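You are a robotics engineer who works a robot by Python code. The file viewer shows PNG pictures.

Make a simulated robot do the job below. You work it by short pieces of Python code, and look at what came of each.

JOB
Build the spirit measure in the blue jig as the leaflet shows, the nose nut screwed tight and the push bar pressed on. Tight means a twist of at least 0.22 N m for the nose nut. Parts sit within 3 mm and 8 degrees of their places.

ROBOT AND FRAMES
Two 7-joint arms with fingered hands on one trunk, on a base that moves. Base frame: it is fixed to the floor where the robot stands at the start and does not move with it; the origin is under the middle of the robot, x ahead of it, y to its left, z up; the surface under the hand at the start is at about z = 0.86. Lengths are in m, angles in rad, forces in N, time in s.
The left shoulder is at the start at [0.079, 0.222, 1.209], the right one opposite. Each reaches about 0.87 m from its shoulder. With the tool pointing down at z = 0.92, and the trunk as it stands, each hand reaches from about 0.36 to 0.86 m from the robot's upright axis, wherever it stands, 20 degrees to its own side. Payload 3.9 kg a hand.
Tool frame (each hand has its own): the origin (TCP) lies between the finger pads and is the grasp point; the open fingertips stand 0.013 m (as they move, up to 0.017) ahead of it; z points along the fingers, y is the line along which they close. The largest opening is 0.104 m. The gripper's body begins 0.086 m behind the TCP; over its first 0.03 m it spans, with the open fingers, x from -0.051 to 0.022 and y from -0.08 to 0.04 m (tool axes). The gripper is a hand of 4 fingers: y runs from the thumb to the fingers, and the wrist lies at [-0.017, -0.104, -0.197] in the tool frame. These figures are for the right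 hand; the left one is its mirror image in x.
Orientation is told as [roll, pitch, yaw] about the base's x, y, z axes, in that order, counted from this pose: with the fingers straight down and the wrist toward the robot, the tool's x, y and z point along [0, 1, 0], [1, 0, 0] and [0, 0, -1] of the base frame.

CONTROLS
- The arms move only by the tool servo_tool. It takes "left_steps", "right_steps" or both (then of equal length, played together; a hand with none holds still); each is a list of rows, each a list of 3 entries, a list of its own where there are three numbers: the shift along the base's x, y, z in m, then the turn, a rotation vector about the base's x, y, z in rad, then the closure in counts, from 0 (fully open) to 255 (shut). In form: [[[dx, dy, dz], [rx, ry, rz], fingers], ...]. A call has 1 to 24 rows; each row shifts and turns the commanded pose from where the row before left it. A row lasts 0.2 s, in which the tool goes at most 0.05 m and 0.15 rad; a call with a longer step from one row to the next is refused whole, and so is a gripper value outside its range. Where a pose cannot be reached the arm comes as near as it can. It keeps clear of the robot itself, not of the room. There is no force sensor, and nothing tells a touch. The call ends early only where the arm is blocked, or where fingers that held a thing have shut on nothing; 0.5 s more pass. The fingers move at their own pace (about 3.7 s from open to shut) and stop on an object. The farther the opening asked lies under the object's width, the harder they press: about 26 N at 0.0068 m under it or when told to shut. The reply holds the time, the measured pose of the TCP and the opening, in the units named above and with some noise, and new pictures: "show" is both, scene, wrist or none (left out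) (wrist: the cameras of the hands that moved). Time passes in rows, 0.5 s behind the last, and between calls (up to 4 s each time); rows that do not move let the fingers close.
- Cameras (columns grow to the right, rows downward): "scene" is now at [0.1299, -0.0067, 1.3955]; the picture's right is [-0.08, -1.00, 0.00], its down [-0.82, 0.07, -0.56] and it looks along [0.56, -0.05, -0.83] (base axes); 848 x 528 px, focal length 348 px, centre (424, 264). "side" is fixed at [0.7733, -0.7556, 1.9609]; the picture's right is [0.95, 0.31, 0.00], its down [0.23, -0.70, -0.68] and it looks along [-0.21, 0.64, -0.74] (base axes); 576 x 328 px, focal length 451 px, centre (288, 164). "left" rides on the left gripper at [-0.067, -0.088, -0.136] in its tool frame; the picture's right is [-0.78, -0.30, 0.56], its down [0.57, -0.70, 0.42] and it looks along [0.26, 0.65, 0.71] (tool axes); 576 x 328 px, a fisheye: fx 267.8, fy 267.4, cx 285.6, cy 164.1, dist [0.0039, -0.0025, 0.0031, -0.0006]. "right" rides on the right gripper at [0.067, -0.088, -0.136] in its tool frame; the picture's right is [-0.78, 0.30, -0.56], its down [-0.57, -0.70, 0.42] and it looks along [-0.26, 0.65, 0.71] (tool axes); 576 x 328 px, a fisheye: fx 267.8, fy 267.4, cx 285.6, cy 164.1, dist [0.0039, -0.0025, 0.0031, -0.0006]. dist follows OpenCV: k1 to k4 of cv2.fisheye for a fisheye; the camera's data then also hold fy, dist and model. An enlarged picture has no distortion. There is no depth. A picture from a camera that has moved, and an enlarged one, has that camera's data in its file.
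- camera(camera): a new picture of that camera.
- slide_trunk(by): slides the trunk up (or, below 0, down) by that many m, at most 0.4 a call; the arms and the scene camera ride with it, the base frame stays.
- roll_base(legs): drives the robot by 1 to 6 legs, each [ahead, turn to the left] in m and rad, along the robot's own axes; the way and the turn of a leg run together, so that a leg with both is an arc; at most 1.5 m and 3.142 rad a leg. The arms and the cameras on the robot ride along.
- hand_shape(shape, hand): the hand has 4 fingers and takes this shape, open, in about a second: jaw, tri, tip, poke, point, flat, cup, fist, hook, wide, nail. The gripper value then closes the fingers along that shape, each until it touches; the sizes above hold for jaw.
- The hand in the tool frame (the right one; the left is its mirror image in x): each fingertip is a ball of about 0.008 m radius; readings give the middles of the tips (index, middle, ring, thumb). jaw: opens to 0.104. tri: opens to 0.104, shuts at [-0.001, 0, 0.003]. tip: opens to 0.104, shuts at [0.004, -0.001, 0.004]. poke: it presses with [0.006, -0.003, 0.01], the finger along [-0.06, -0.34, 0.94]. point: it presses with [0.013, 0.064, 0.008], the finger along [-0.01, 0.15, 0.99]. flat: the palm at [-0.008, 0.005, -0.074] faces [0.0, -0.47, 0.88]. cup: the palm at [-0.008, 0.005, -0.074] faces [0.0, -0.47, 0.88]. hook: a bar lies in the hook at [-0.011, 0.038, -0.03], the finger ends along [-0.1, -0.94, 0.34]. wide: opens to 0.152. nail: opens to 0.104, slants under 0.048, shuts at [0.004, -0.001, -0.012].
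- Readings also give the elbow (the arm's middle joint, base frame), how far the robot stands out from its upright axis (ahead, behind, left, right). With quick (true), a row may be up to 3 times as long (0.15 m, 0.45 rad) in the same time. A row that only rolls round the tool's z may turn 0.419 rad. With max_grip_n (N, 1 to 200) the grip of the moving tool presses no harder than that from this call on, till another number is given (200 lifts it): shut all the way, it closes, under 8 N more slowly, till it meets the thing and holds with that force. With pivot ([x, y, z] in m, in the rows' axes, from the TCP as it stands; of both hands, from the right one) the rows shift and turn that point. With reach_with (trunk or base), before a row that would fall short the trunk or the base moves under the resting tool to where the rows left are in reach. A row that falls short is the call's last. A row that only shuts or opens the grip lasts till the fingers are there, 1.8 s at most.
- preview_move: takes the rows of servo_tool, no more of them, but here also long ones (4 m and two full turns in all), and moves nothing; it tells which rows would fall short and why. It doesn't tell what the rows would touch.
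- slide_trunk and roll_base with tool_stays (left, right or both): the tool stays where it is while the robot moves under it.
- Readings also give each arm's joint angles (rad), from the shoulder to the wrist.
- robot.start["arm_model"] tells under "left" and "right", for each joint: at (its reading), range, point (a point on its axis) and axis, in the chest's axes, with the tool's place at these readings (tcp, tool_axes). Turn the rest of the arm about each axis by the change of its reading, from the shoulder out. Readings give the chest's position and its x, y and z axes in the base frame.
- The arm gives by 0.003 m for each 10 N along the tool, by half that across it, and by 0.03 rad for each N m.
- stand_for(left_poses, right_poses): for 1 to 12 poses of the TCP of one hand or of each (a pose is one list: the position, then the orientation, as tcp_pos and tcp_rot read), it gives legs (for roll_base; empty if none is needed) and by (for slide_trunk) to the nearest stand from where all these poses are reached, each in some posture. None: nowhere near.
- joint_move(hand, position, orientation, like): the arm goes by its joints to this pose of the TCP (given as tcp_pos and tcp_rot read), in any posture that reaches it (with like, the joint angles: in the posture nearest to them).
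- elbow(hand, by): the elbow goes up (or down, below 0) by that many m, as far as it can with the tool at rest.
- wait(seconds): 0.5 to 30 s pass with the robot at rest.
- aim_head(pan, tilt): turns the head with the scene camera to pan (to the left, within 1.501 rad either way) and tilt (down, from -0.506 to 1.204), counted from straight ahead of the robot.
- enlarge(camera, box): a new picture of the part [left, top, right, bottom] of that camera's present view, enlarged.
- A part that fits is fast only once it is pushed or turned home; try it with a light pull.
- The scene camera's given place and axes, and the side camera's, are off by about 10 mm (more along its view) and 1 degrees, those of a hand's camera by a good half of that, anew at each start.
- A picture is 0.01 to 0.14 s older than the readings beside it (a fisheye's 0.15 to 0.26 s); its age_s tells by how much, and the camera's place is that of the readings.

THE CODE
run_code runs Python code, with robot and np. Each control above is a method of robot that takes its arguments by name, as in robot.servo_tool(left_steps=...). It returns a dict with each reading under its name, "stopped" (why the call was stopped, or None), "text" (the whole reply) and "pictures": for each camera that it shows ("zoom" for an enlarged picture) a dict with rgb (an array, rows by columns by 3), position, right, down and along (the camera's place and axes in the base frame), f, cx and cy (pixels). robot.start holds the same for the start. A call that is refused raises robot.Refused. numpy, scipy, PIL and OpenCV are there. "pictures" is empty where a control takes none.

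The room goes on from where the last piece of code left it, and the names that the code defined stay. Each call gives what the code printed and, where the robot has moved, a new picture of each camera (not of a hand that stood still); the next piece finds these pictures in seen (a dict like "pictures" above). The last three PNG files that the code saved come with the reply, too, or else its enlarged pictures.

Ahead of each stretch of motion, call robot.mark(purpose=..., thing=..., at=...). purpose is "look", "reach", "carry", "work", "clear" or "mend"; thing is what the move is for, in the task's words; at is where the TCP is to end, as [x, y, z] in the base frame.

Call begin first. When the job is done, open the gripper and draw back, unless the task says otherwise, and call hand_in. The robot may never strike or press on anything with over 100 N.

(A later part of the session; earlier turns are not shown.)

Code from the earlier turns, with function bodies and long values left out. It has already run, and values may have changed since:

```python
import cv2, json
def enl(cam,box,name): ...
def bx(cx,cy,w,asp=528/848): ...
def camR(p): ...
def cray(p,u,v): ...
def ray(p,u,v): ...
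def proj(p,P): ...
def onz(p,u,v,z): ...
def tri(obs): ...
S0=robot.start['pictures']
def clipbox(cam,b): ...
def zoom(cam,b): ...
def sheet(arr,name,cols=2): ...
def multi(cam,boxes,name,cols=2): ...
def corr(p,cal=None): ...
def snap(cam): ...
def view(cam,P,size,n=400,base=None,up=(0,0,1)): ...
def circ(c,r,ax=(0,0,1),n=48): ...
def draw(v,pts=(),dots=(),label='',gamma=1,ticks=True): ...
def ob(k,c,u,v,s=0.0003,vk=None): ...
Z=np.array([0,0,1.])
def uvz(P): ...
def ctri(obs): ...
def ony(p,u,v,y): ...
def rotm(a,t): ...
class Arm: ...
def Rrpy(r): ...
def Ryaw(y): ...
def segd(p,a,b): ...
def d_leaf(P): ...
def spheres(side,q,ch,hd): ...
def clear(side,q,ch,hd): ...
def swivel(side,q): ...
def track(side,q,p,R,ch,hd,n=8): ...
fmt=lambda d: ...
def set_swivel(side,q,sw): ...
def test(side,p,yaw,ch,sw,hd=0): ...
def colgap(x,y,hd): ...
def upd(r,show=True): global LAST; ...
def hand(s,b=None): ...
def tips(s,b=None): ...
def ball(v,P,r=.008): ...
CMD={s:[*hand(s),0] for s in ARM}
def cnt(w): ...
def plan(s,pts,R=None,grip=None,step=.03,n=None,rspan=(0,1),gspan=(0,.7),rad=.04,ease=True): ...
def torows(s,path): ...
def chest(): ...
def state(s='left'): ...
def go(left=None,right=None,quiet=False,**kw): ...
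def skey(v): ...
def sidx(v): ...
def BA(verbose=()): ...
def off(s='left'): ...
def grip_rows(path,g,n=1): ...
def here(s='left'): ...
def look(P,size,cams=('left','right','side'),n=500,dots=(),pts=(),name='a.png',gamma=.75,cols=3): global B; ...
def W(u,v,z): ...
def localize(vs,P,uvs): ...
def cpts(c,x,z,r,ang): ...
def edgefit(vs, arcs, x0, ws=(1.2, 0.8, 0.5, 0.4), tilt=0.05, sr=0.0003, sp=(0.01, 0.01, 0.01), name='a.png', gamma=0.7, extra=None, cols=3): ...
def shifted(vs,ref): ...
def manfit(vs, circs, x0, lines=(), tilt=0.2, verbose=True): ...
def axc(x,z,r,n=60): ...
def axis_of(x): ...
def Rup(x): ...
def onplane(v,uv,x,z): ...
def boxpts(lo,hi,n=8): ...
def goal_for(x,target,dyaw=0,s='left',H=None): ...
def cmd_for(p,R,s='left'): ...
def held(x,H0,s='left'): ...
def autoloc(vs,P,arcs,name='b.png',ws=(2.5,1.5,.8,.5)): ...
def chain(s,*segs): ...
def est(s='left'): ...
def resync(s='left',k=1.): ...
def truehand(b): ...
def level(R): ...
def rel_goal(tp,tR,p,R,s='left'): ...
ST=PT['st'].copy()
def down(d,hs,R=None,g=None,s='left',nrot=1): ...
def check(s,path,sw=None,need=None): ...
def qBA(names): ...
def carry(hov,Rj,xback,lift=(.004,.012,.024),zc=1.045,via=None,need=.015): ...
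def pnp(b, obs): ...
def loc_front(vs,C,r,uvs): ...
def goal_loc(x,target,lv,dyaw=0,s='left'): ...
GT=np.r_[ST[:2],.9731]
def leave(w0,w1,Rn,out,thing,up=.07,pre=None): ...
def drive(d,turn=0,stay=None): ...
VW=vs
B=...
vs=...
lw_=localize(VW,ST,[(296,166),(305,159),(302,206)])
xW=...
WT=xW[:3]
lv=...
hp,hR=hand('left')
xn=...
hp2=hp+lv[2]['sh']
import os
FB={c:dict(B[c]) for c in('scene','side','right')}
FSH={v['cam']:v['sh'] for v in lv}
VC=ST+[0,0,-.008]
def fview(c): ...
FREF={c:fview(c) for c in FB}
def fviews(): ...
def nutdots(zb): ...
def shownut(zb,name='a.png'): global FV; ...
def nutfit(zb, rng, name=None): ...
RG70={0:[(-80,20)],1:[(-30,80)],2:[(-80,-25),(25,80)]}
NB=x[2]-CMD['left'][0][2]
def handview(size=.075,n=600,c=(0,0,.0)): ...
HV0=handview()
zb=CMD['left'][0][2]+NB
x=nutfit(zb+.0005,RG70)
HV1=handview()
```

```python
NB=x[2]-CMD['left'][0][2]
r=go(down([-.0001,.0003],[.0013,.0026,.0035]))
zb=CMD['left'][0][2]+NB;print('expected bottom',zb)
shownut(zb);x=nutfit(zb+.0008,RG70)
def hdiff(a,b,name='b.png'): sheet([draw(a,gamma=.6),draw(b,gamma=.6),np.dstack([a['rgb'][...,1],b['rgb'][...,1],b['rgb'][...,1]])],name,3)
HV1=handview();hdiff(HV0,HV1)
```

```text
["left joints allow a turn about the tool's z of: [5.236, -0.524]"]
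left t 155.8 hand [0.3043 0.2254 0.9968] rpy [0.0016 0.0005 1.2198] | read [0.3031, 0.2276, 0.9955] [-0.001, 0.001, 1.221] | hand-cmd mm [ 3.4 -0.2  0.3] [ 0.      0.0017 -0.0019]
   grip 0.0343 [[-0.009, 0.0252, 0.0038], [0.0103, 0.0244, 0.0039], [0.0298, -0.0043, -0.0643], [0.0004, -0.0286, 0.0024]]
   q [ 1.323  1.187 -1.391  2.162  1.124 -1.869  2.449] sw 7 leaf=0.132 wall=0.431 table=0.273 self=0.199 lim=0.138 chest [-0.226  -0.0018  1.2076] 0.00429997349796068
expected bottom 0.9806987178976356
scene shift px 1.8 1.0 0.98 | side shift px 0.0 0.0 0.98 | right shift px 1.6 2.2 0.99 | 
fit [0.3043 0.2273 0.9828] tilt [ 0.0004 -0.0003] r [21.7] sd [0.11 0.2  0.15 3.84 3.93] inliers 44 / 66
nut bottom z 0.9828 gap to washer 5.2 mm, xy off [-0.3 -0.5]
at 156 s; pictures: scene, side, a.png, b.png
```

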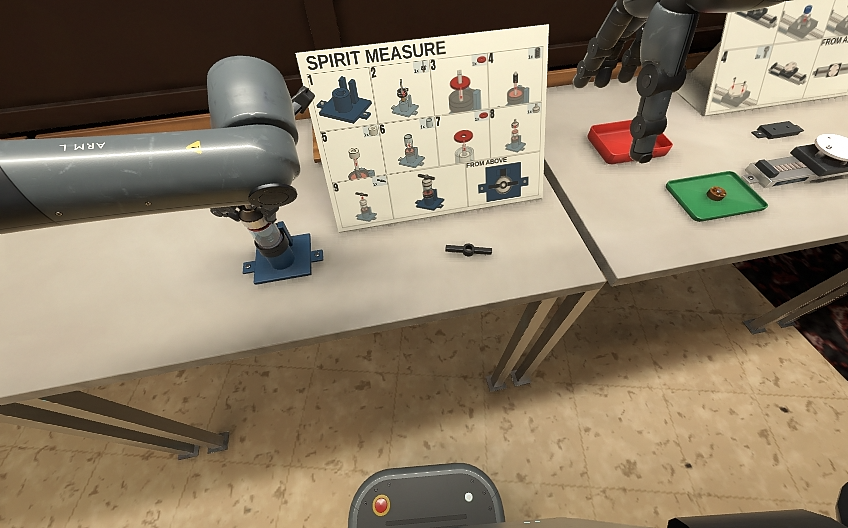

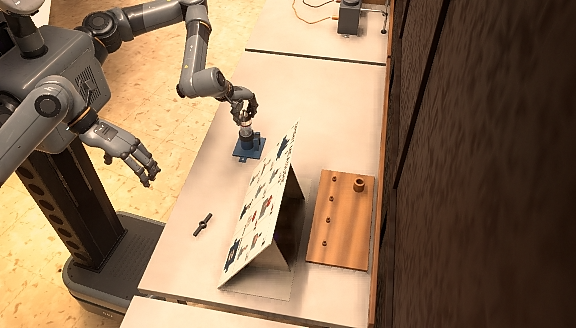

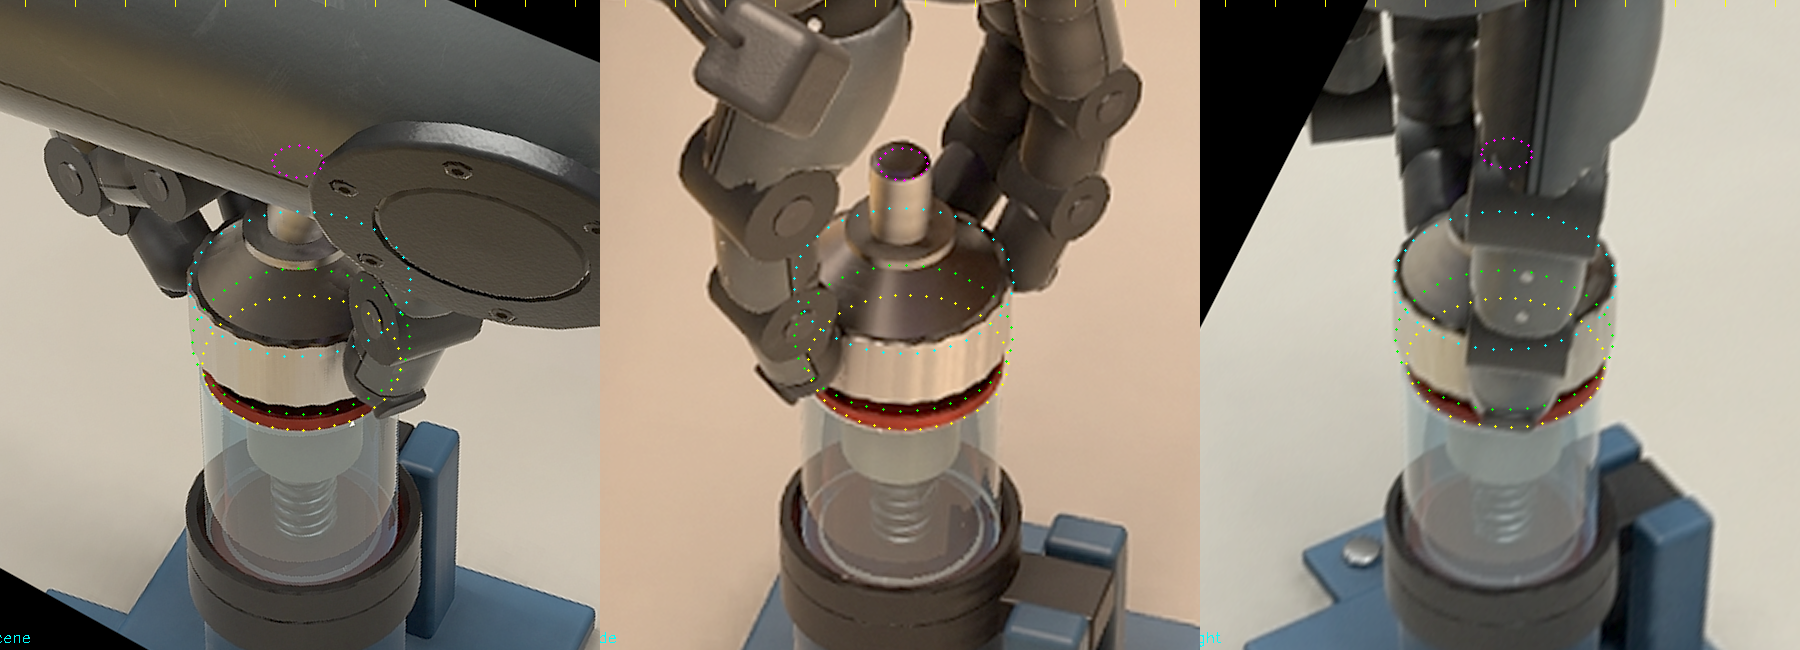

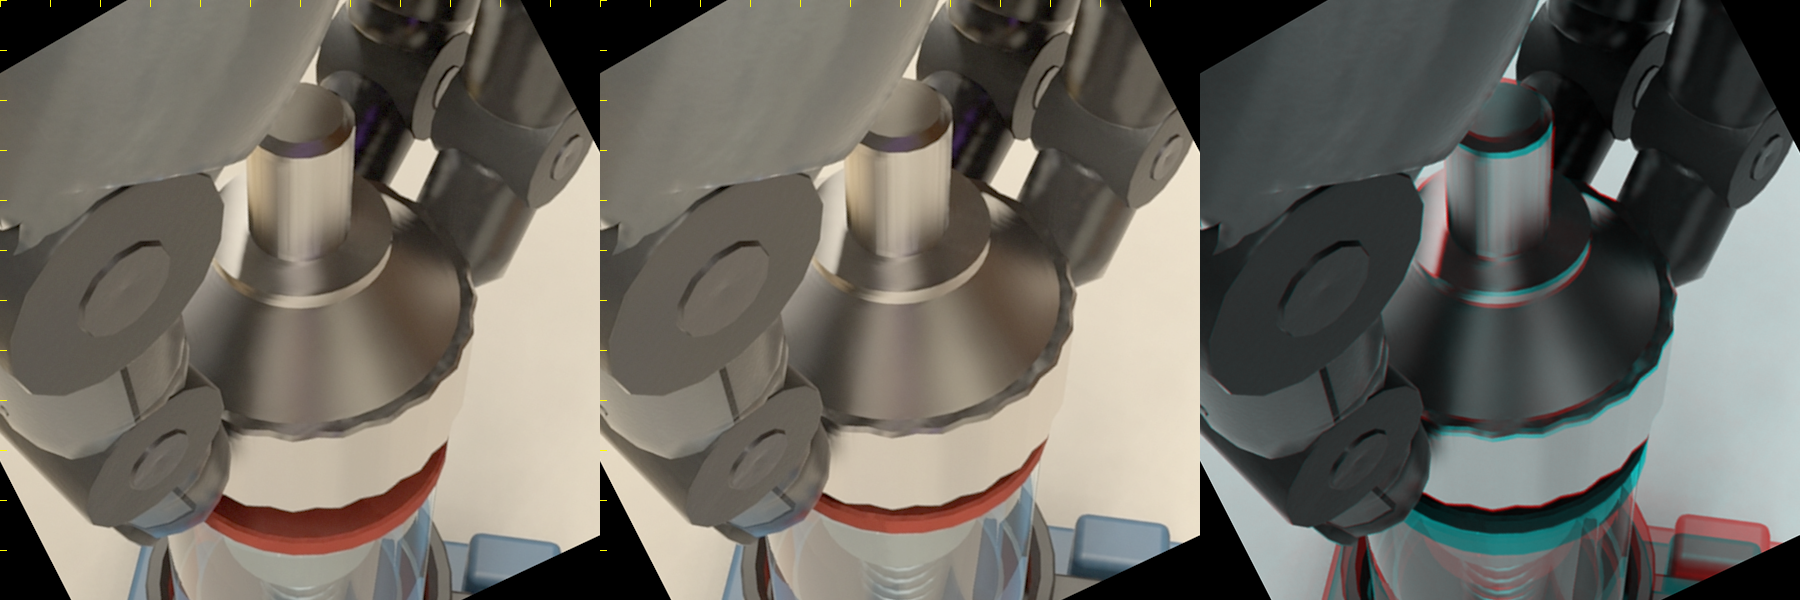

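```python
def turn(deg,dz=0,dxy=(0,0),g=None,per=.24,axis=(.0004,.0004),ease=True):
    p0,R0,g0=CMD['left'];n=int(np.ceil(abs(np.radians(deg))/per))+(1 if ease else 0);w=np.ones(n)
    if ease and n>2: w[0]=w[-1]=.5
    T=np.cumsum(w)/w.sum();a=R0@np.r_[axis,0];c=p0+a;out=[]
    for t in T:
        D=rotm(Z,np.radians(deg)*t);out.append((c-D@a+np.r_[np.array(dxy)*min(1,4*t),dz*t],D@R0,g0 if g is None else g))
    return out
def yaw(s='left'): 
    R=CMD[s][1];return np.degrees(np.arctan2(R[1,1],R[0,1]))
P=turn(-235,dz=-.0005,dxy=(.0004,.0003));ok=check('left',P)
robot.mark(purpose='work',thing='nose nut: screw it on',at=[*ST[:2],.995])
TOT=0
if ok:
    try: r=go(P);TOT+=235
    except robot.Refused as e: print('refused',e)
zb=CMD['left'][0][2]+NB;print('free bottom',zb)
shownut(.982);HV1=handview();hdiff(HV0,HV1)
```

```text
left 19 rows; min leaf=0.091 wall=0.315 table=0.274 self=0.158 lim=0.129 | end leaf=0.093 wall=0.315 table=0.274 self=0.267 lim=0.130 sw 10 [ 1.38  1.03 -1.29  1.45  2.19 -1.88 -2.11] every row is in reach
["left joints allow a turn about the tool's z of: [1.047, -4.712]"]
left t 160.0 hand [0.305  0.2278 0.9962] rpy [ 0.0016 -0.0073 -2.8827] | read [0.3032, 0.2293, 0.9949] [0.002, -0.006, -2.885] | hand-cmd mm [3.6 1.  0.2] [-0.0034  0.0067 -0.0029]
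   grip 0.0346 [[-0.0092, 0.0265, 0.0036], [0.0108, 0.0246, 0.0034], [0.0298, -0.0043, -0.0643], [0.0001, -0.0267, 0.003]]
   q [ 1.375  1.018 -1.276  1.431  2.18  -1.892 -2.121] sw 10 leaf=0.091 wall=0.311 table=0.272 self=0.267 lim=0.115 chest [-0.2266 -0.0007  1.2073] 0.00429997349796068
free bottom 0.9801987178976357
scene shift px -2.2 -4.1 0.98 | side shift px 0.0 0.0 0.97 | right shift px -1.7 -2.0 0.99 |
at 160 s; pictures: scene, left, side, a.png, b.png
```

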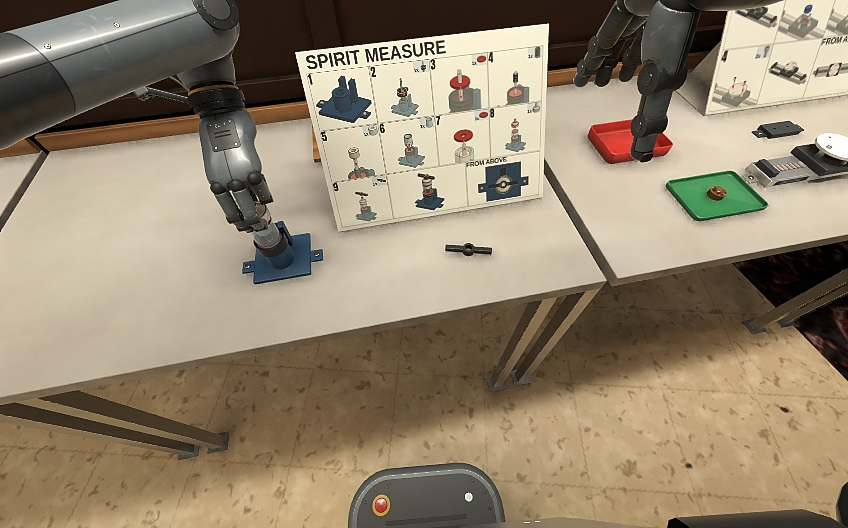

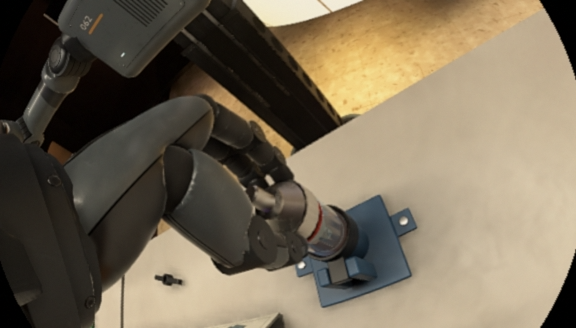

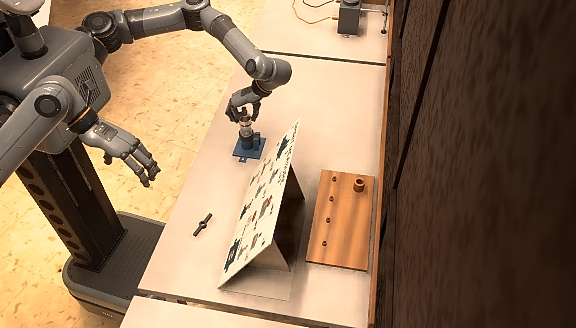

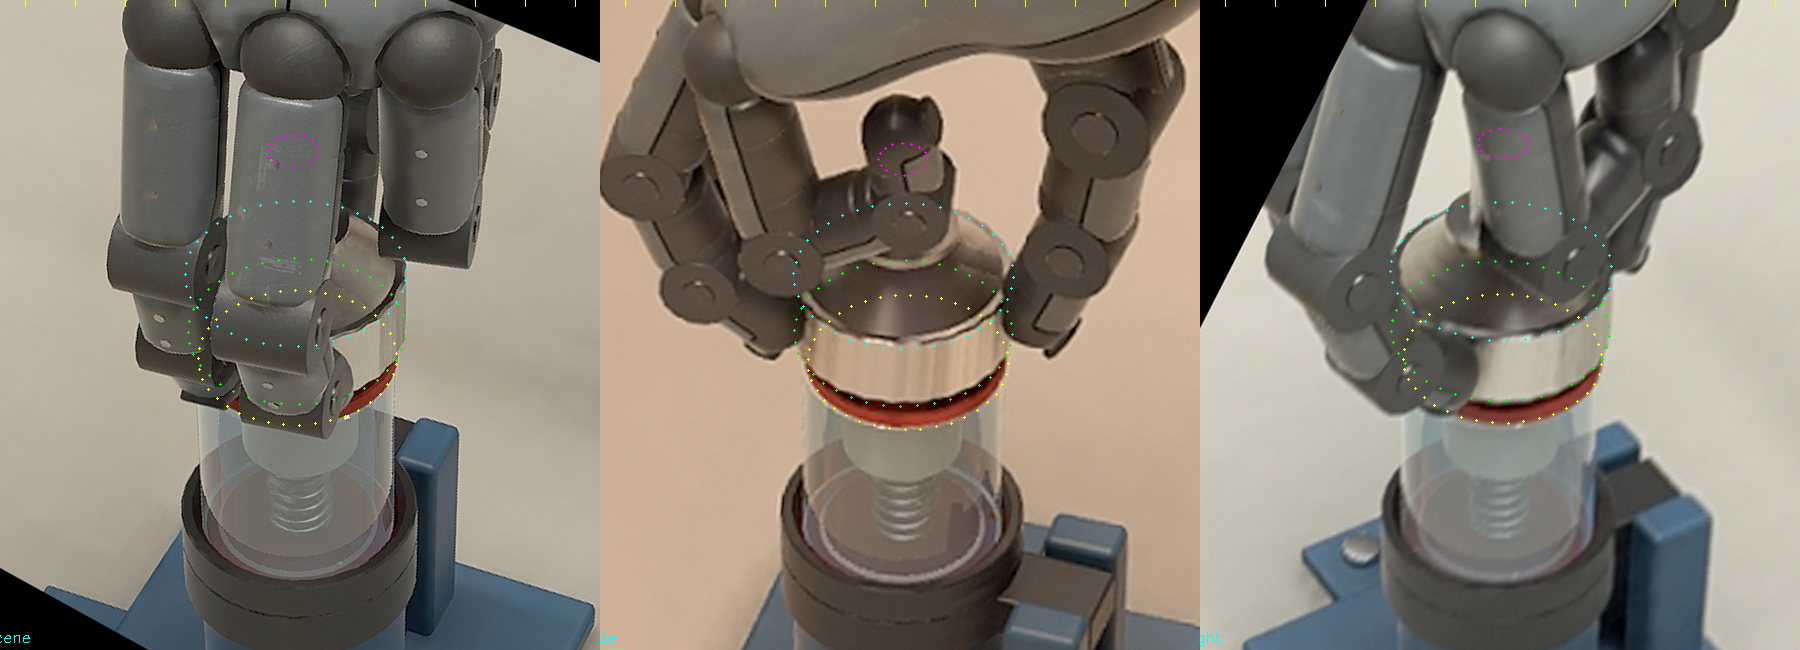

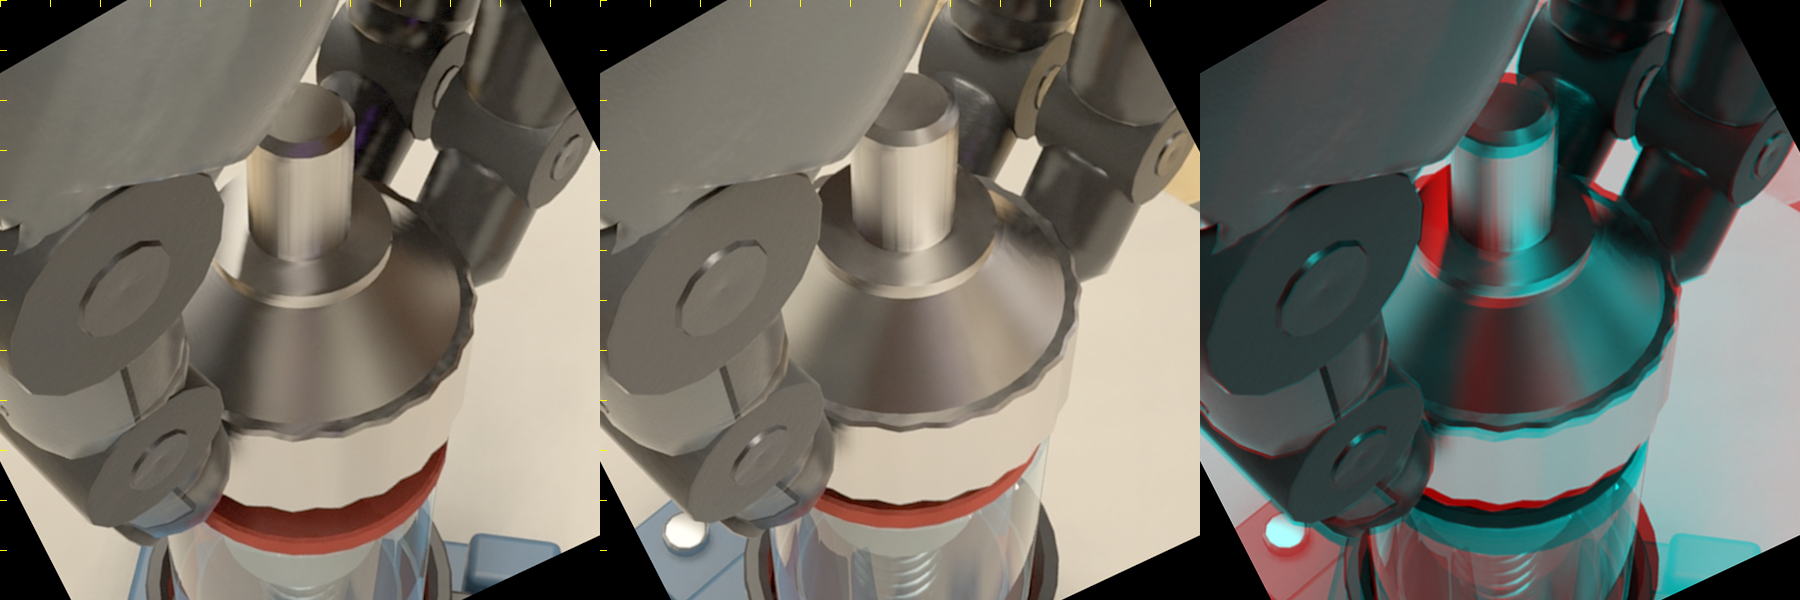

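```python
RGE={0:[(25,75)],1:[(-60,65)],2:[(-10,80)]}
x=nutfit(.9825,RGE,name='a.png')
def gapfit(rng,zb,name=None):
    a=edgefit(FV,[(0,.0217,rng)],np.r_[ST[:2],zb],ws=(1.2,.8,.6),tilt=.001,sr=.00002,sp=(.0007,.0007,.01),name=None)
    b=edgefit(FV,[(-.0036,.0201,rng)],WT,ws=(1,.7,.5),tilt=.001,sr=.00002,sp=(.0007,.0007,.01),name=name)
    print('GAP mm %.2f'%(1000*(a[2]-b[2])));return a,b
gapfit(RGE,x[2])
vs=look(np.r_[ST[:2],.985],.055,cams=('side','right','left'),n=600,name='b.png')
```

```text
fit [0.3045 0.2277 0.9829] tilt [-0.0002  0.0001] r [21.7] sd [0.16 0.24 0.28 3.95 3.98] inliers 33 / 41
nut bottom z 0.9829 gap to washer 5.3 mm, xy off [-0.  -0.2]
fit [0.3045 0.2277 0.9829] tilt [-0.  0.] r [21.7] sd [0.16 0.23 0.27 1.   1.  ] inliers 34 / 41
fit [0.3051 0.2277 0.9788] tilt [-0.  0.] r [20.1] sd [0.14 0.2  0.24 1.   1.  ] inliers 37 / 49
GAP mm 4.17
at 160 s; pictures: a.png, b.png
```

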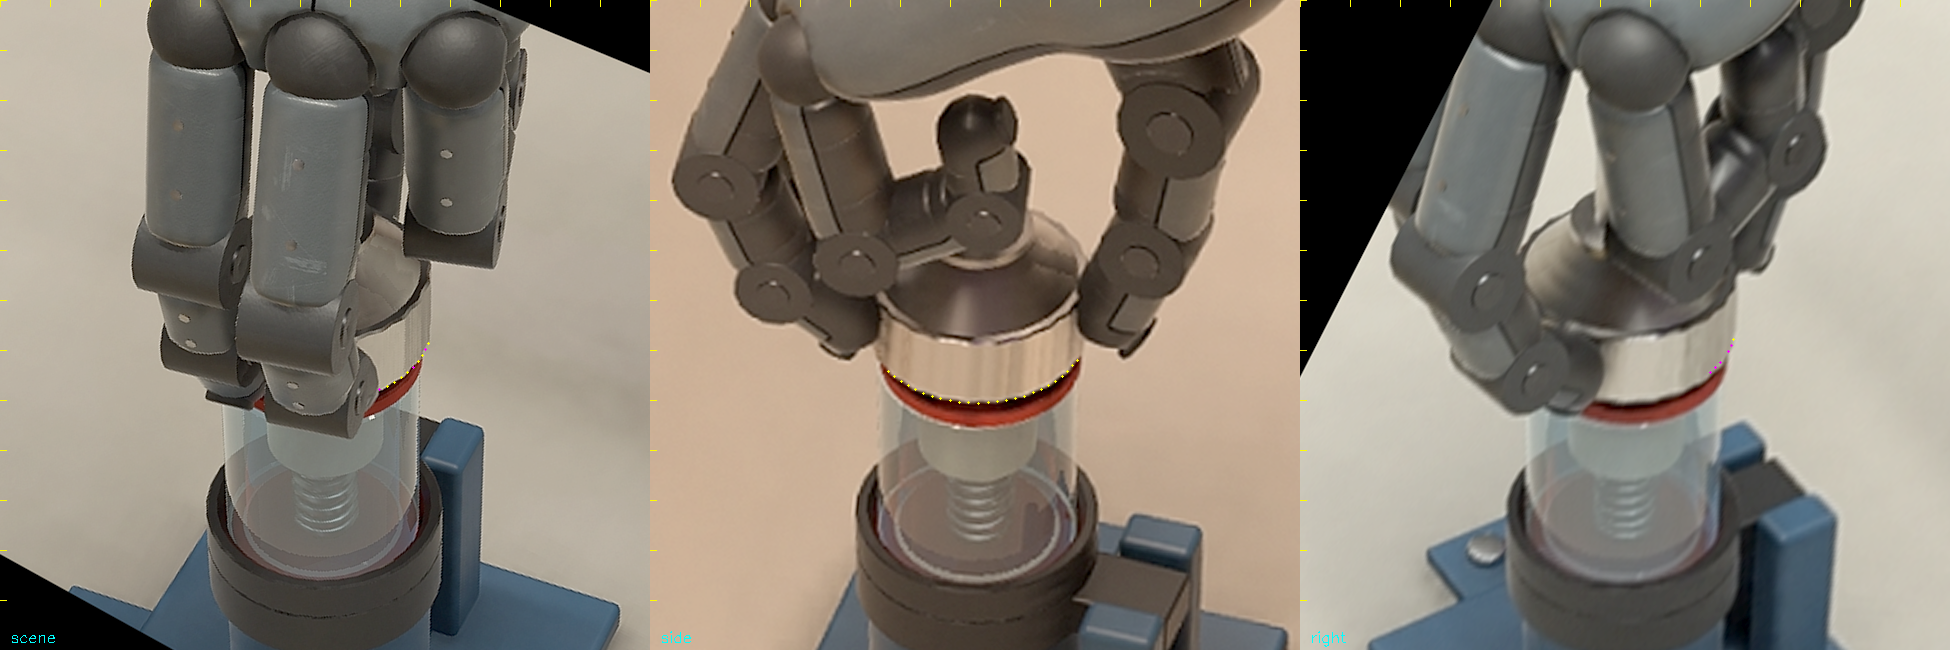

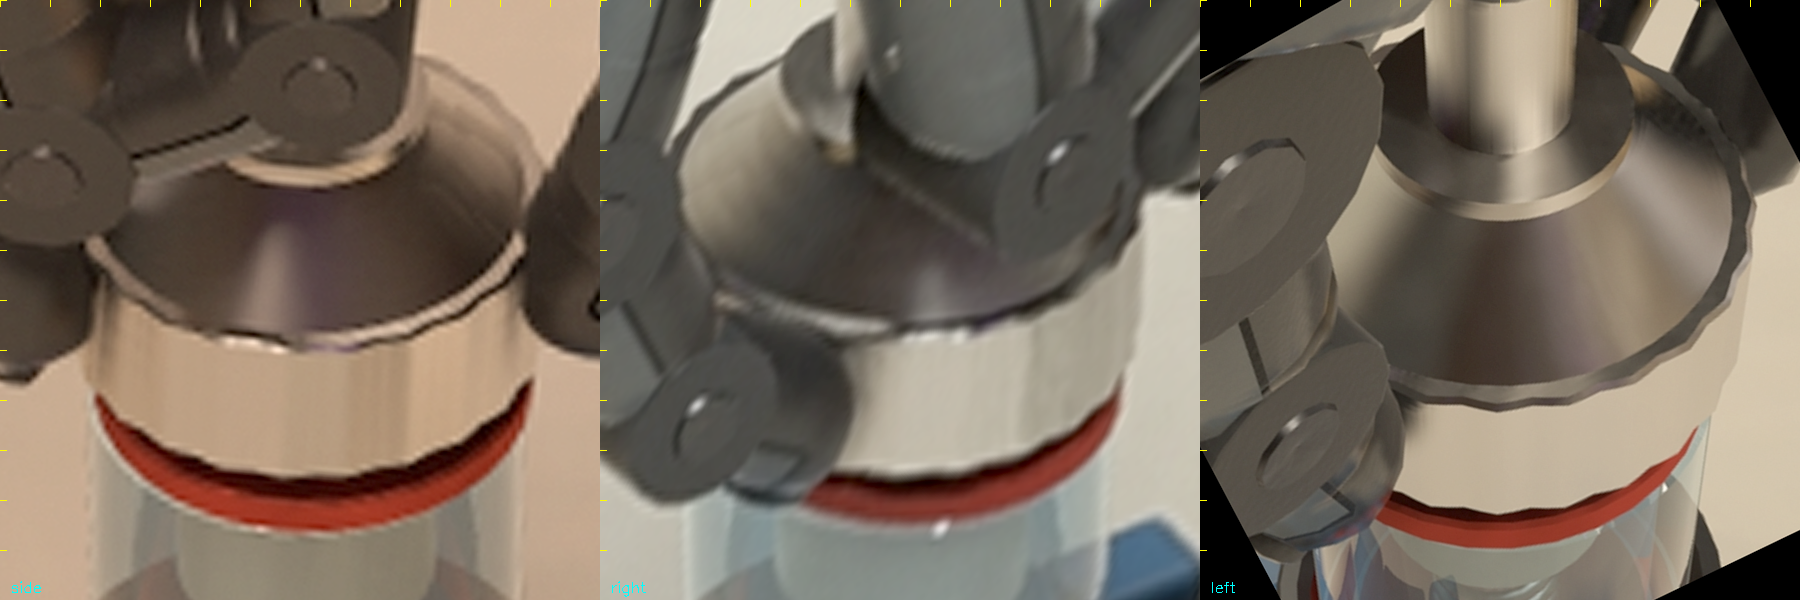

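```python
def windback(deg=235,close=False,dz=0,dxy=(0,0)):
    p0,R0,_=CMD['left']
    P=chain('left',lambda:[(p0,R0,cnt(.055))],lambda:turn(deg,per=.33,dz=dz,dxy=dxy))
    return grip_rows(P,255) if close else P
r=go(windback(dz=.0003))
shownut(.982);a,b=gapfit({0:[(-80,35)],1:[(-35,80)],2:[(-80,-30),(30,80)]},.9825)
```

```text
["left joints allow a turn about the tool's z of: [5.236, -0.524]"]
left t 164.5 hand [0.3065 0.2253 0.9962] rpy [-0.0003  0.0045  1.2248] | read [0.3042, 0.228, 0.9931] [0.0, 0.002, 1.225] | hand-cmd mm [ 5.2 -0.5 -0. ] [-0.0044  0.0012  0.0031]
   grip 0.0558 [[-0.0104, 0.0347, 0.0047], [0.0111, 0.0355, 0.0041], [0.0303, -0.007, -0.0541], [0.0003, -0.0355, 0.0027]]
   q [ 1.346  1.189 -1.415  2.161  1.134 -1.855  2.457] sw 8 leaf=0.132 wall=0.431 table=0.273 self=0.200 lim=0.152 chest [-0.2261 -0.0005  1.2076] 0.00429997349796068
scene shift px -3.2 -1.9 0.98 | side shift px 0.0 0.0 0.97 | right shift px -3.7 -2.7 0.98 | 
fit [0.3042 0.2279 0.9822] tilt [0. 0.] r [21.7] sd [0.09 0.17 0.13 1.   1.  ] inliers 49 / 66
fit [0.3048 0.2278 0.9781] tilt [-0.0001  0.    ] r [20.1] sd [0.08 0.15 0.11 1.   1.  ] inliers 57 / 68
GAP mm 4.07
at 165 s; pictures: scene, left, side, a.png
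```

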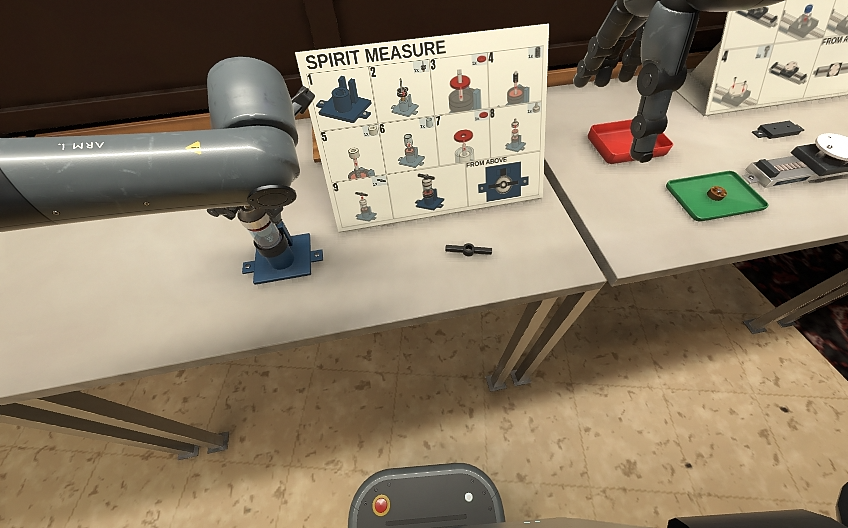

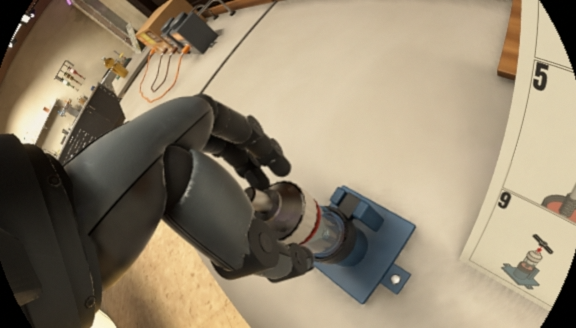

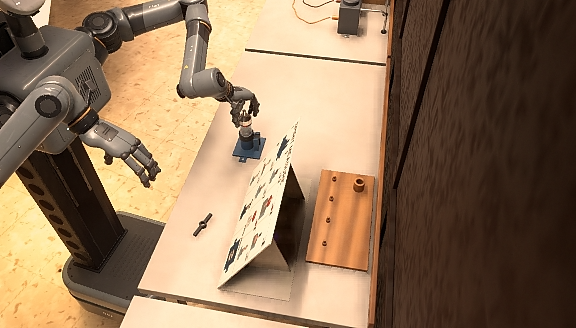

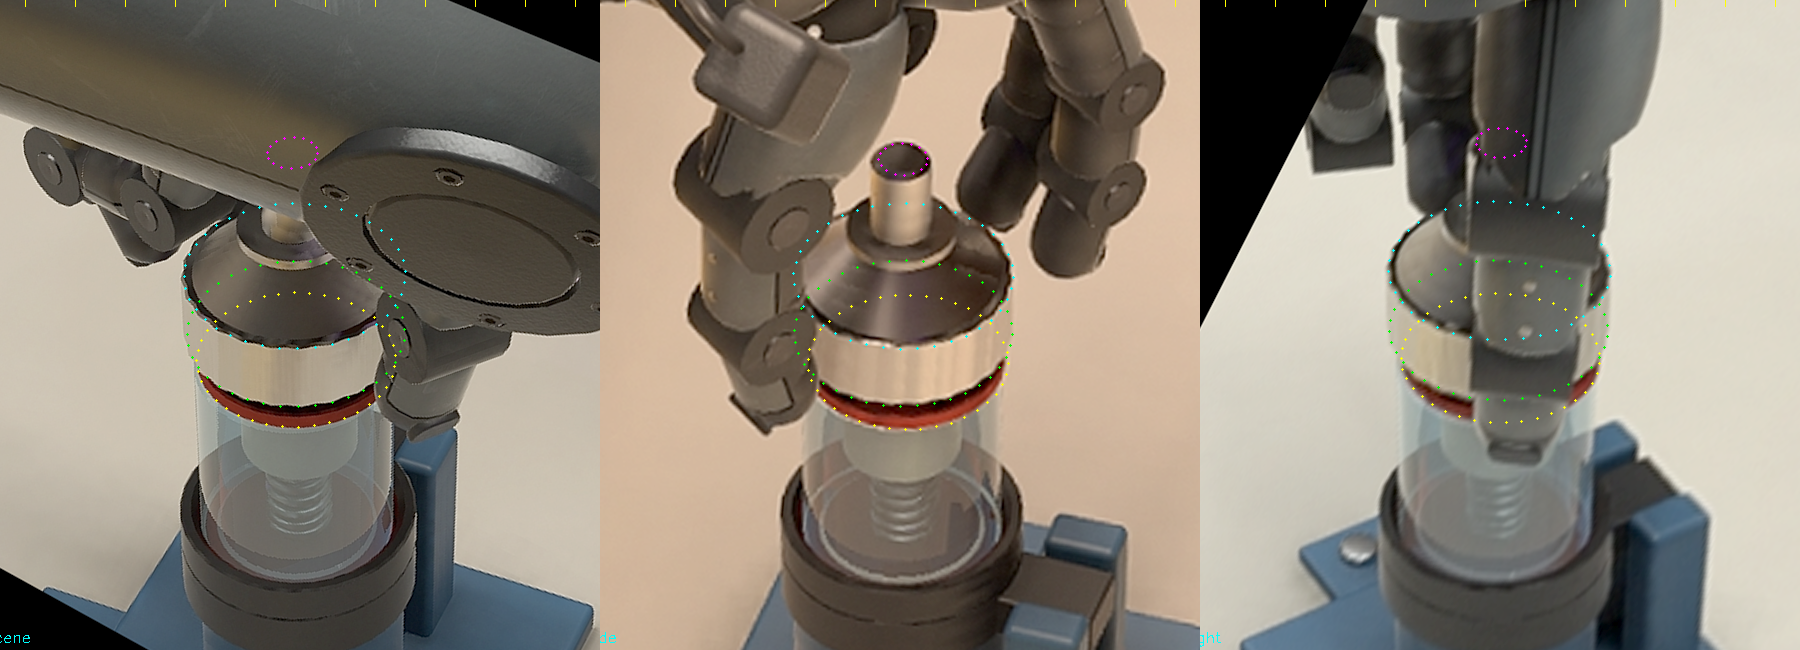

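```python
def stroke(deg,dz,force=13,per=.24):
    global TOT,HVa,HVb
    p0,R0,g=CMD['left']
    if g!=255: go([(p0,R0,255)],quiet=True,max_grip_n=force)
    HVa=handview()
    r=go(turn(-deg,dz=dz,per=per),max_grip_n=force);TOT+=deg
    HVb=handview();return r
r=stroke(242,-.0014)
hdiff(HVa,HVb);shownut(.9813);a,b=gapfit(RGE,.9815)
```

```text
["left joints allow a turn about the tool's z of: [5.236, -0.524]"]
["left joints allow a turn about the tool's z of: [1.047, -4.887]"]
left t 170.2 hand [0.3049 0.2278 0.9929] rpy [ 0.0089 -0.0045 -2.9969] | read [0.3031, 0.2282, 0.9921] [0.009, -0.003, -2.996] | hand-cmd mm [ 3.4  1.  -1.9] [-0.0095  0.0031  0.005 ]
   grip 0.0332 [[-0.0092, 0.0248, 0.0038], [0.0105, 0.0238, 0.0028], [0.0298, -0.0052, -0.0644], [0.0002, -0.0275, 0.0034]]
   q [ 1.382  1.002 -1.288  1.442  2.149 -1.923 -2.21 ] sw 10 leaf=0.084 wall=0.313 table=0.270 self=0.265 lim=0.084 chest [-0.2263 -0.0006  1.207 ] 0.004399971605663162
scene shift px 1.2 -5.7 0.97 | side shift px 0.0 0.0 0.98 | right shift px 1.9 -2.2 0.99 | 
fit [0.3047 0.2276 0.9807] tilt [-0. -0.] r [21.7] sd [0.15 0.22 0.24 1.   1.  ] inliers 42 / 55
fit [0.3054 0.2275 0.9778] tilt [ 0. -0.] r [20.1] sd [0.1  0.16 0.18 1.   1.  ] inliers 56 / 56
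GAP mm 2.87
at 170 s; pictures: scene, left, side, b.png, a.png
```

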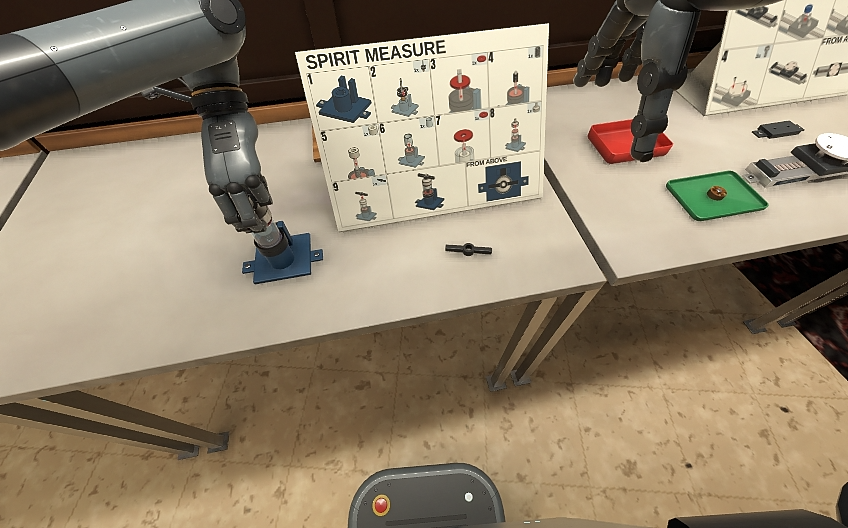

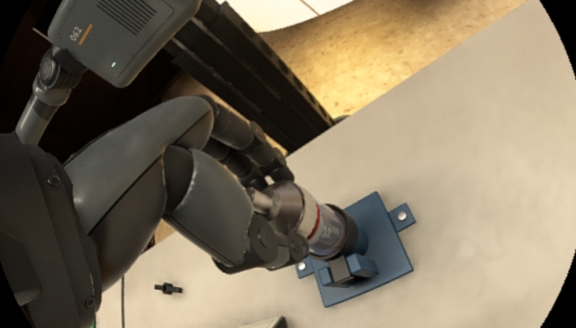

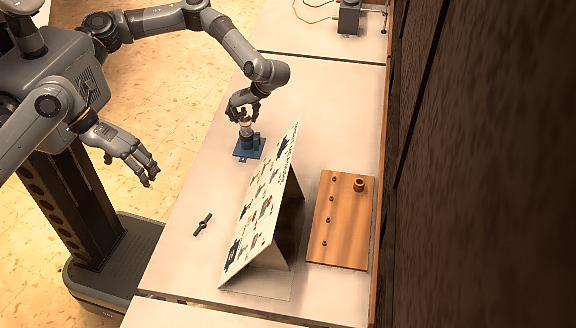

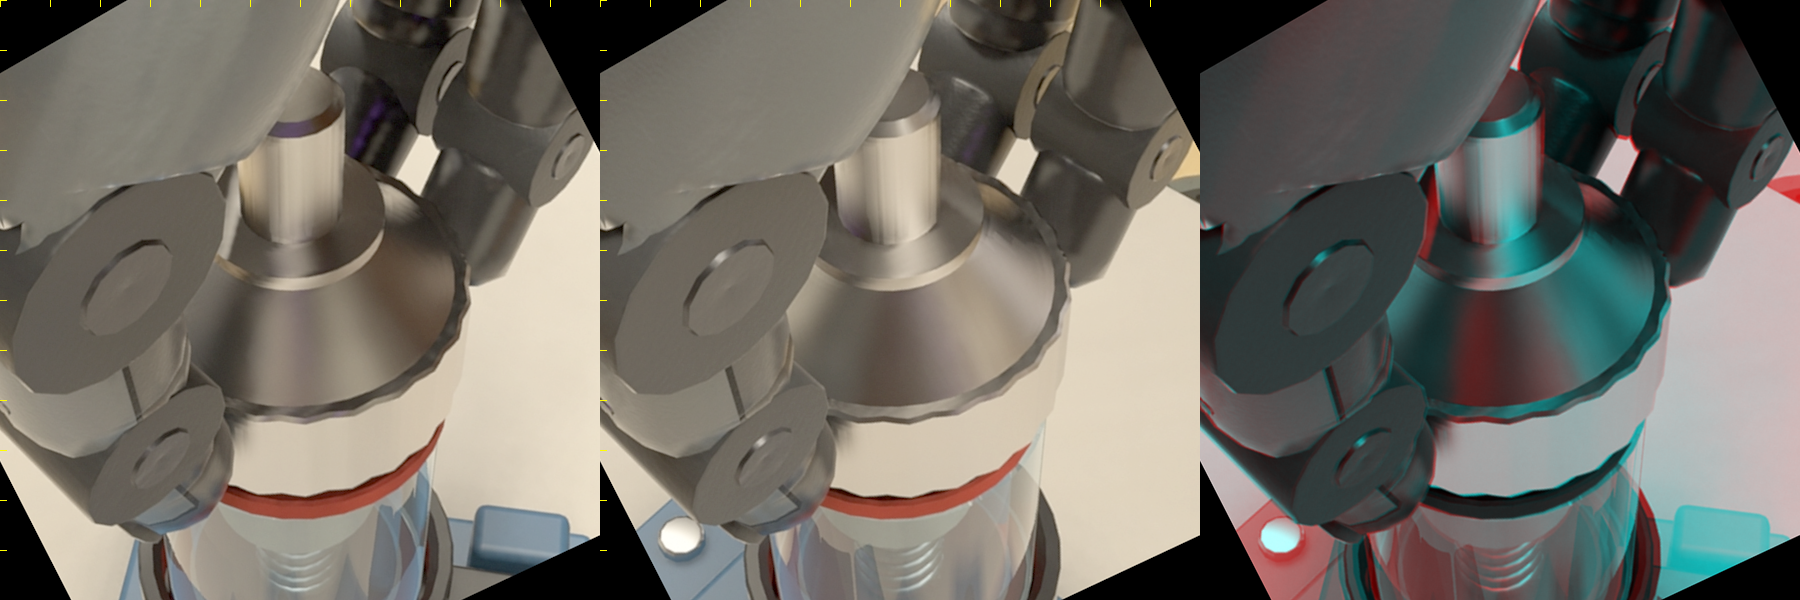

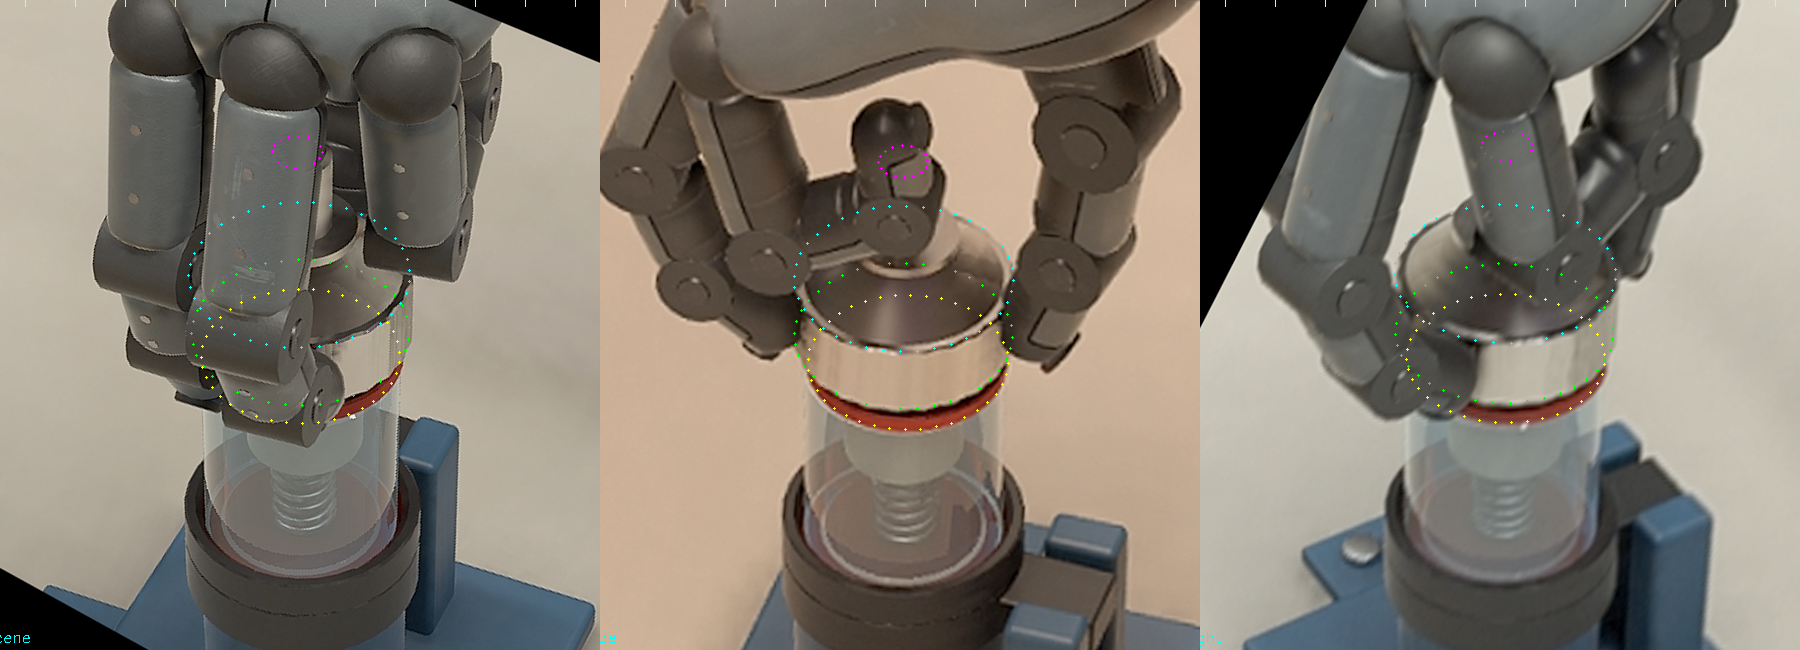

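```python
r=go(windback(245,close=True,dz=.0006),quiet=True,max_grip_n=13)
FV=fviews();a,b=gapfit(RG70,.9808)
r=stroke(245,-.0015)
hdiff(HVa,HVb);shownut(.9795);a,b=gapfit(RGE,.9797)
```

```text
["left joints allow a turn about the tool's z of: [5.236, -0.524]"]
scene shift px 1.2 -4.7 0.97 | side shift px 0.0 0.0 0.99 | right shift px 1.8 0.3 0.99 | 
fit [0.3046 0.2276 0.9813] tilt [ 0.0001 -0.    ] r [21.7] sd [0.1  0.19 0.14 1.   1.  ] inliers 47 / 65
fit [0.3051 0.2278 0.9779] tilt [ 0.0001 -0.    ] r [20.1] sd [0.08 0.15 0.12 1.   1.  ] inliers 64 / 68
GAP mm 3.34
["left joints allow a turn about the tool's z of: [1.047, -4.887]"]
left t 180.5 hand [0.3049 0.2275 0.992 ] rpy [ 0.0061  0.0014 -2.9963] | read [0.3035, 0.2277, 0.9903] [0.004, 0.0, -2.995] | hand-cmd mm [ 3.5  0.7 -1.9] [-0.0059 -0.0023  0.0056]
   grip 0.0356 [[-0.0092, 0.0248, 0.0038], [0.0105, 0.0238, 0.0028], [0.0303, -0.0045, -0.0638], [0.0008, -0.0281, 0.0028]]
   q [ 1.403  1.005 -1.319  1.445  2.157 -1.904 -2.213] sw 11 leaf=0.084 wall=0.314 table=0.269 self=0.265 lim=0.103 chest [-0.2266 -0.0002  1.2054] 0.00429997349796068
scene shift px 1.7 -8.0 0.97 | side shift px 0.0 0.0 0.97 | right shift px 2.9 -1.1 0.99 | 
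fit [0.305  0.2274 0.9801] tilt [-0. -0.] r [21.7] sd [0.15 0.23 0.24 1.   1.  ] inliers 37 / 54
fit [0.3056 0.2276 0.9777] tilt [-0. -0.] r [20.1] sd [0.11 0.16 0.19 1.   1.  ] inliers 55 / 56
GAP mm 2.43
at 180 s; pictures: scene, side, b.png, a.png
```

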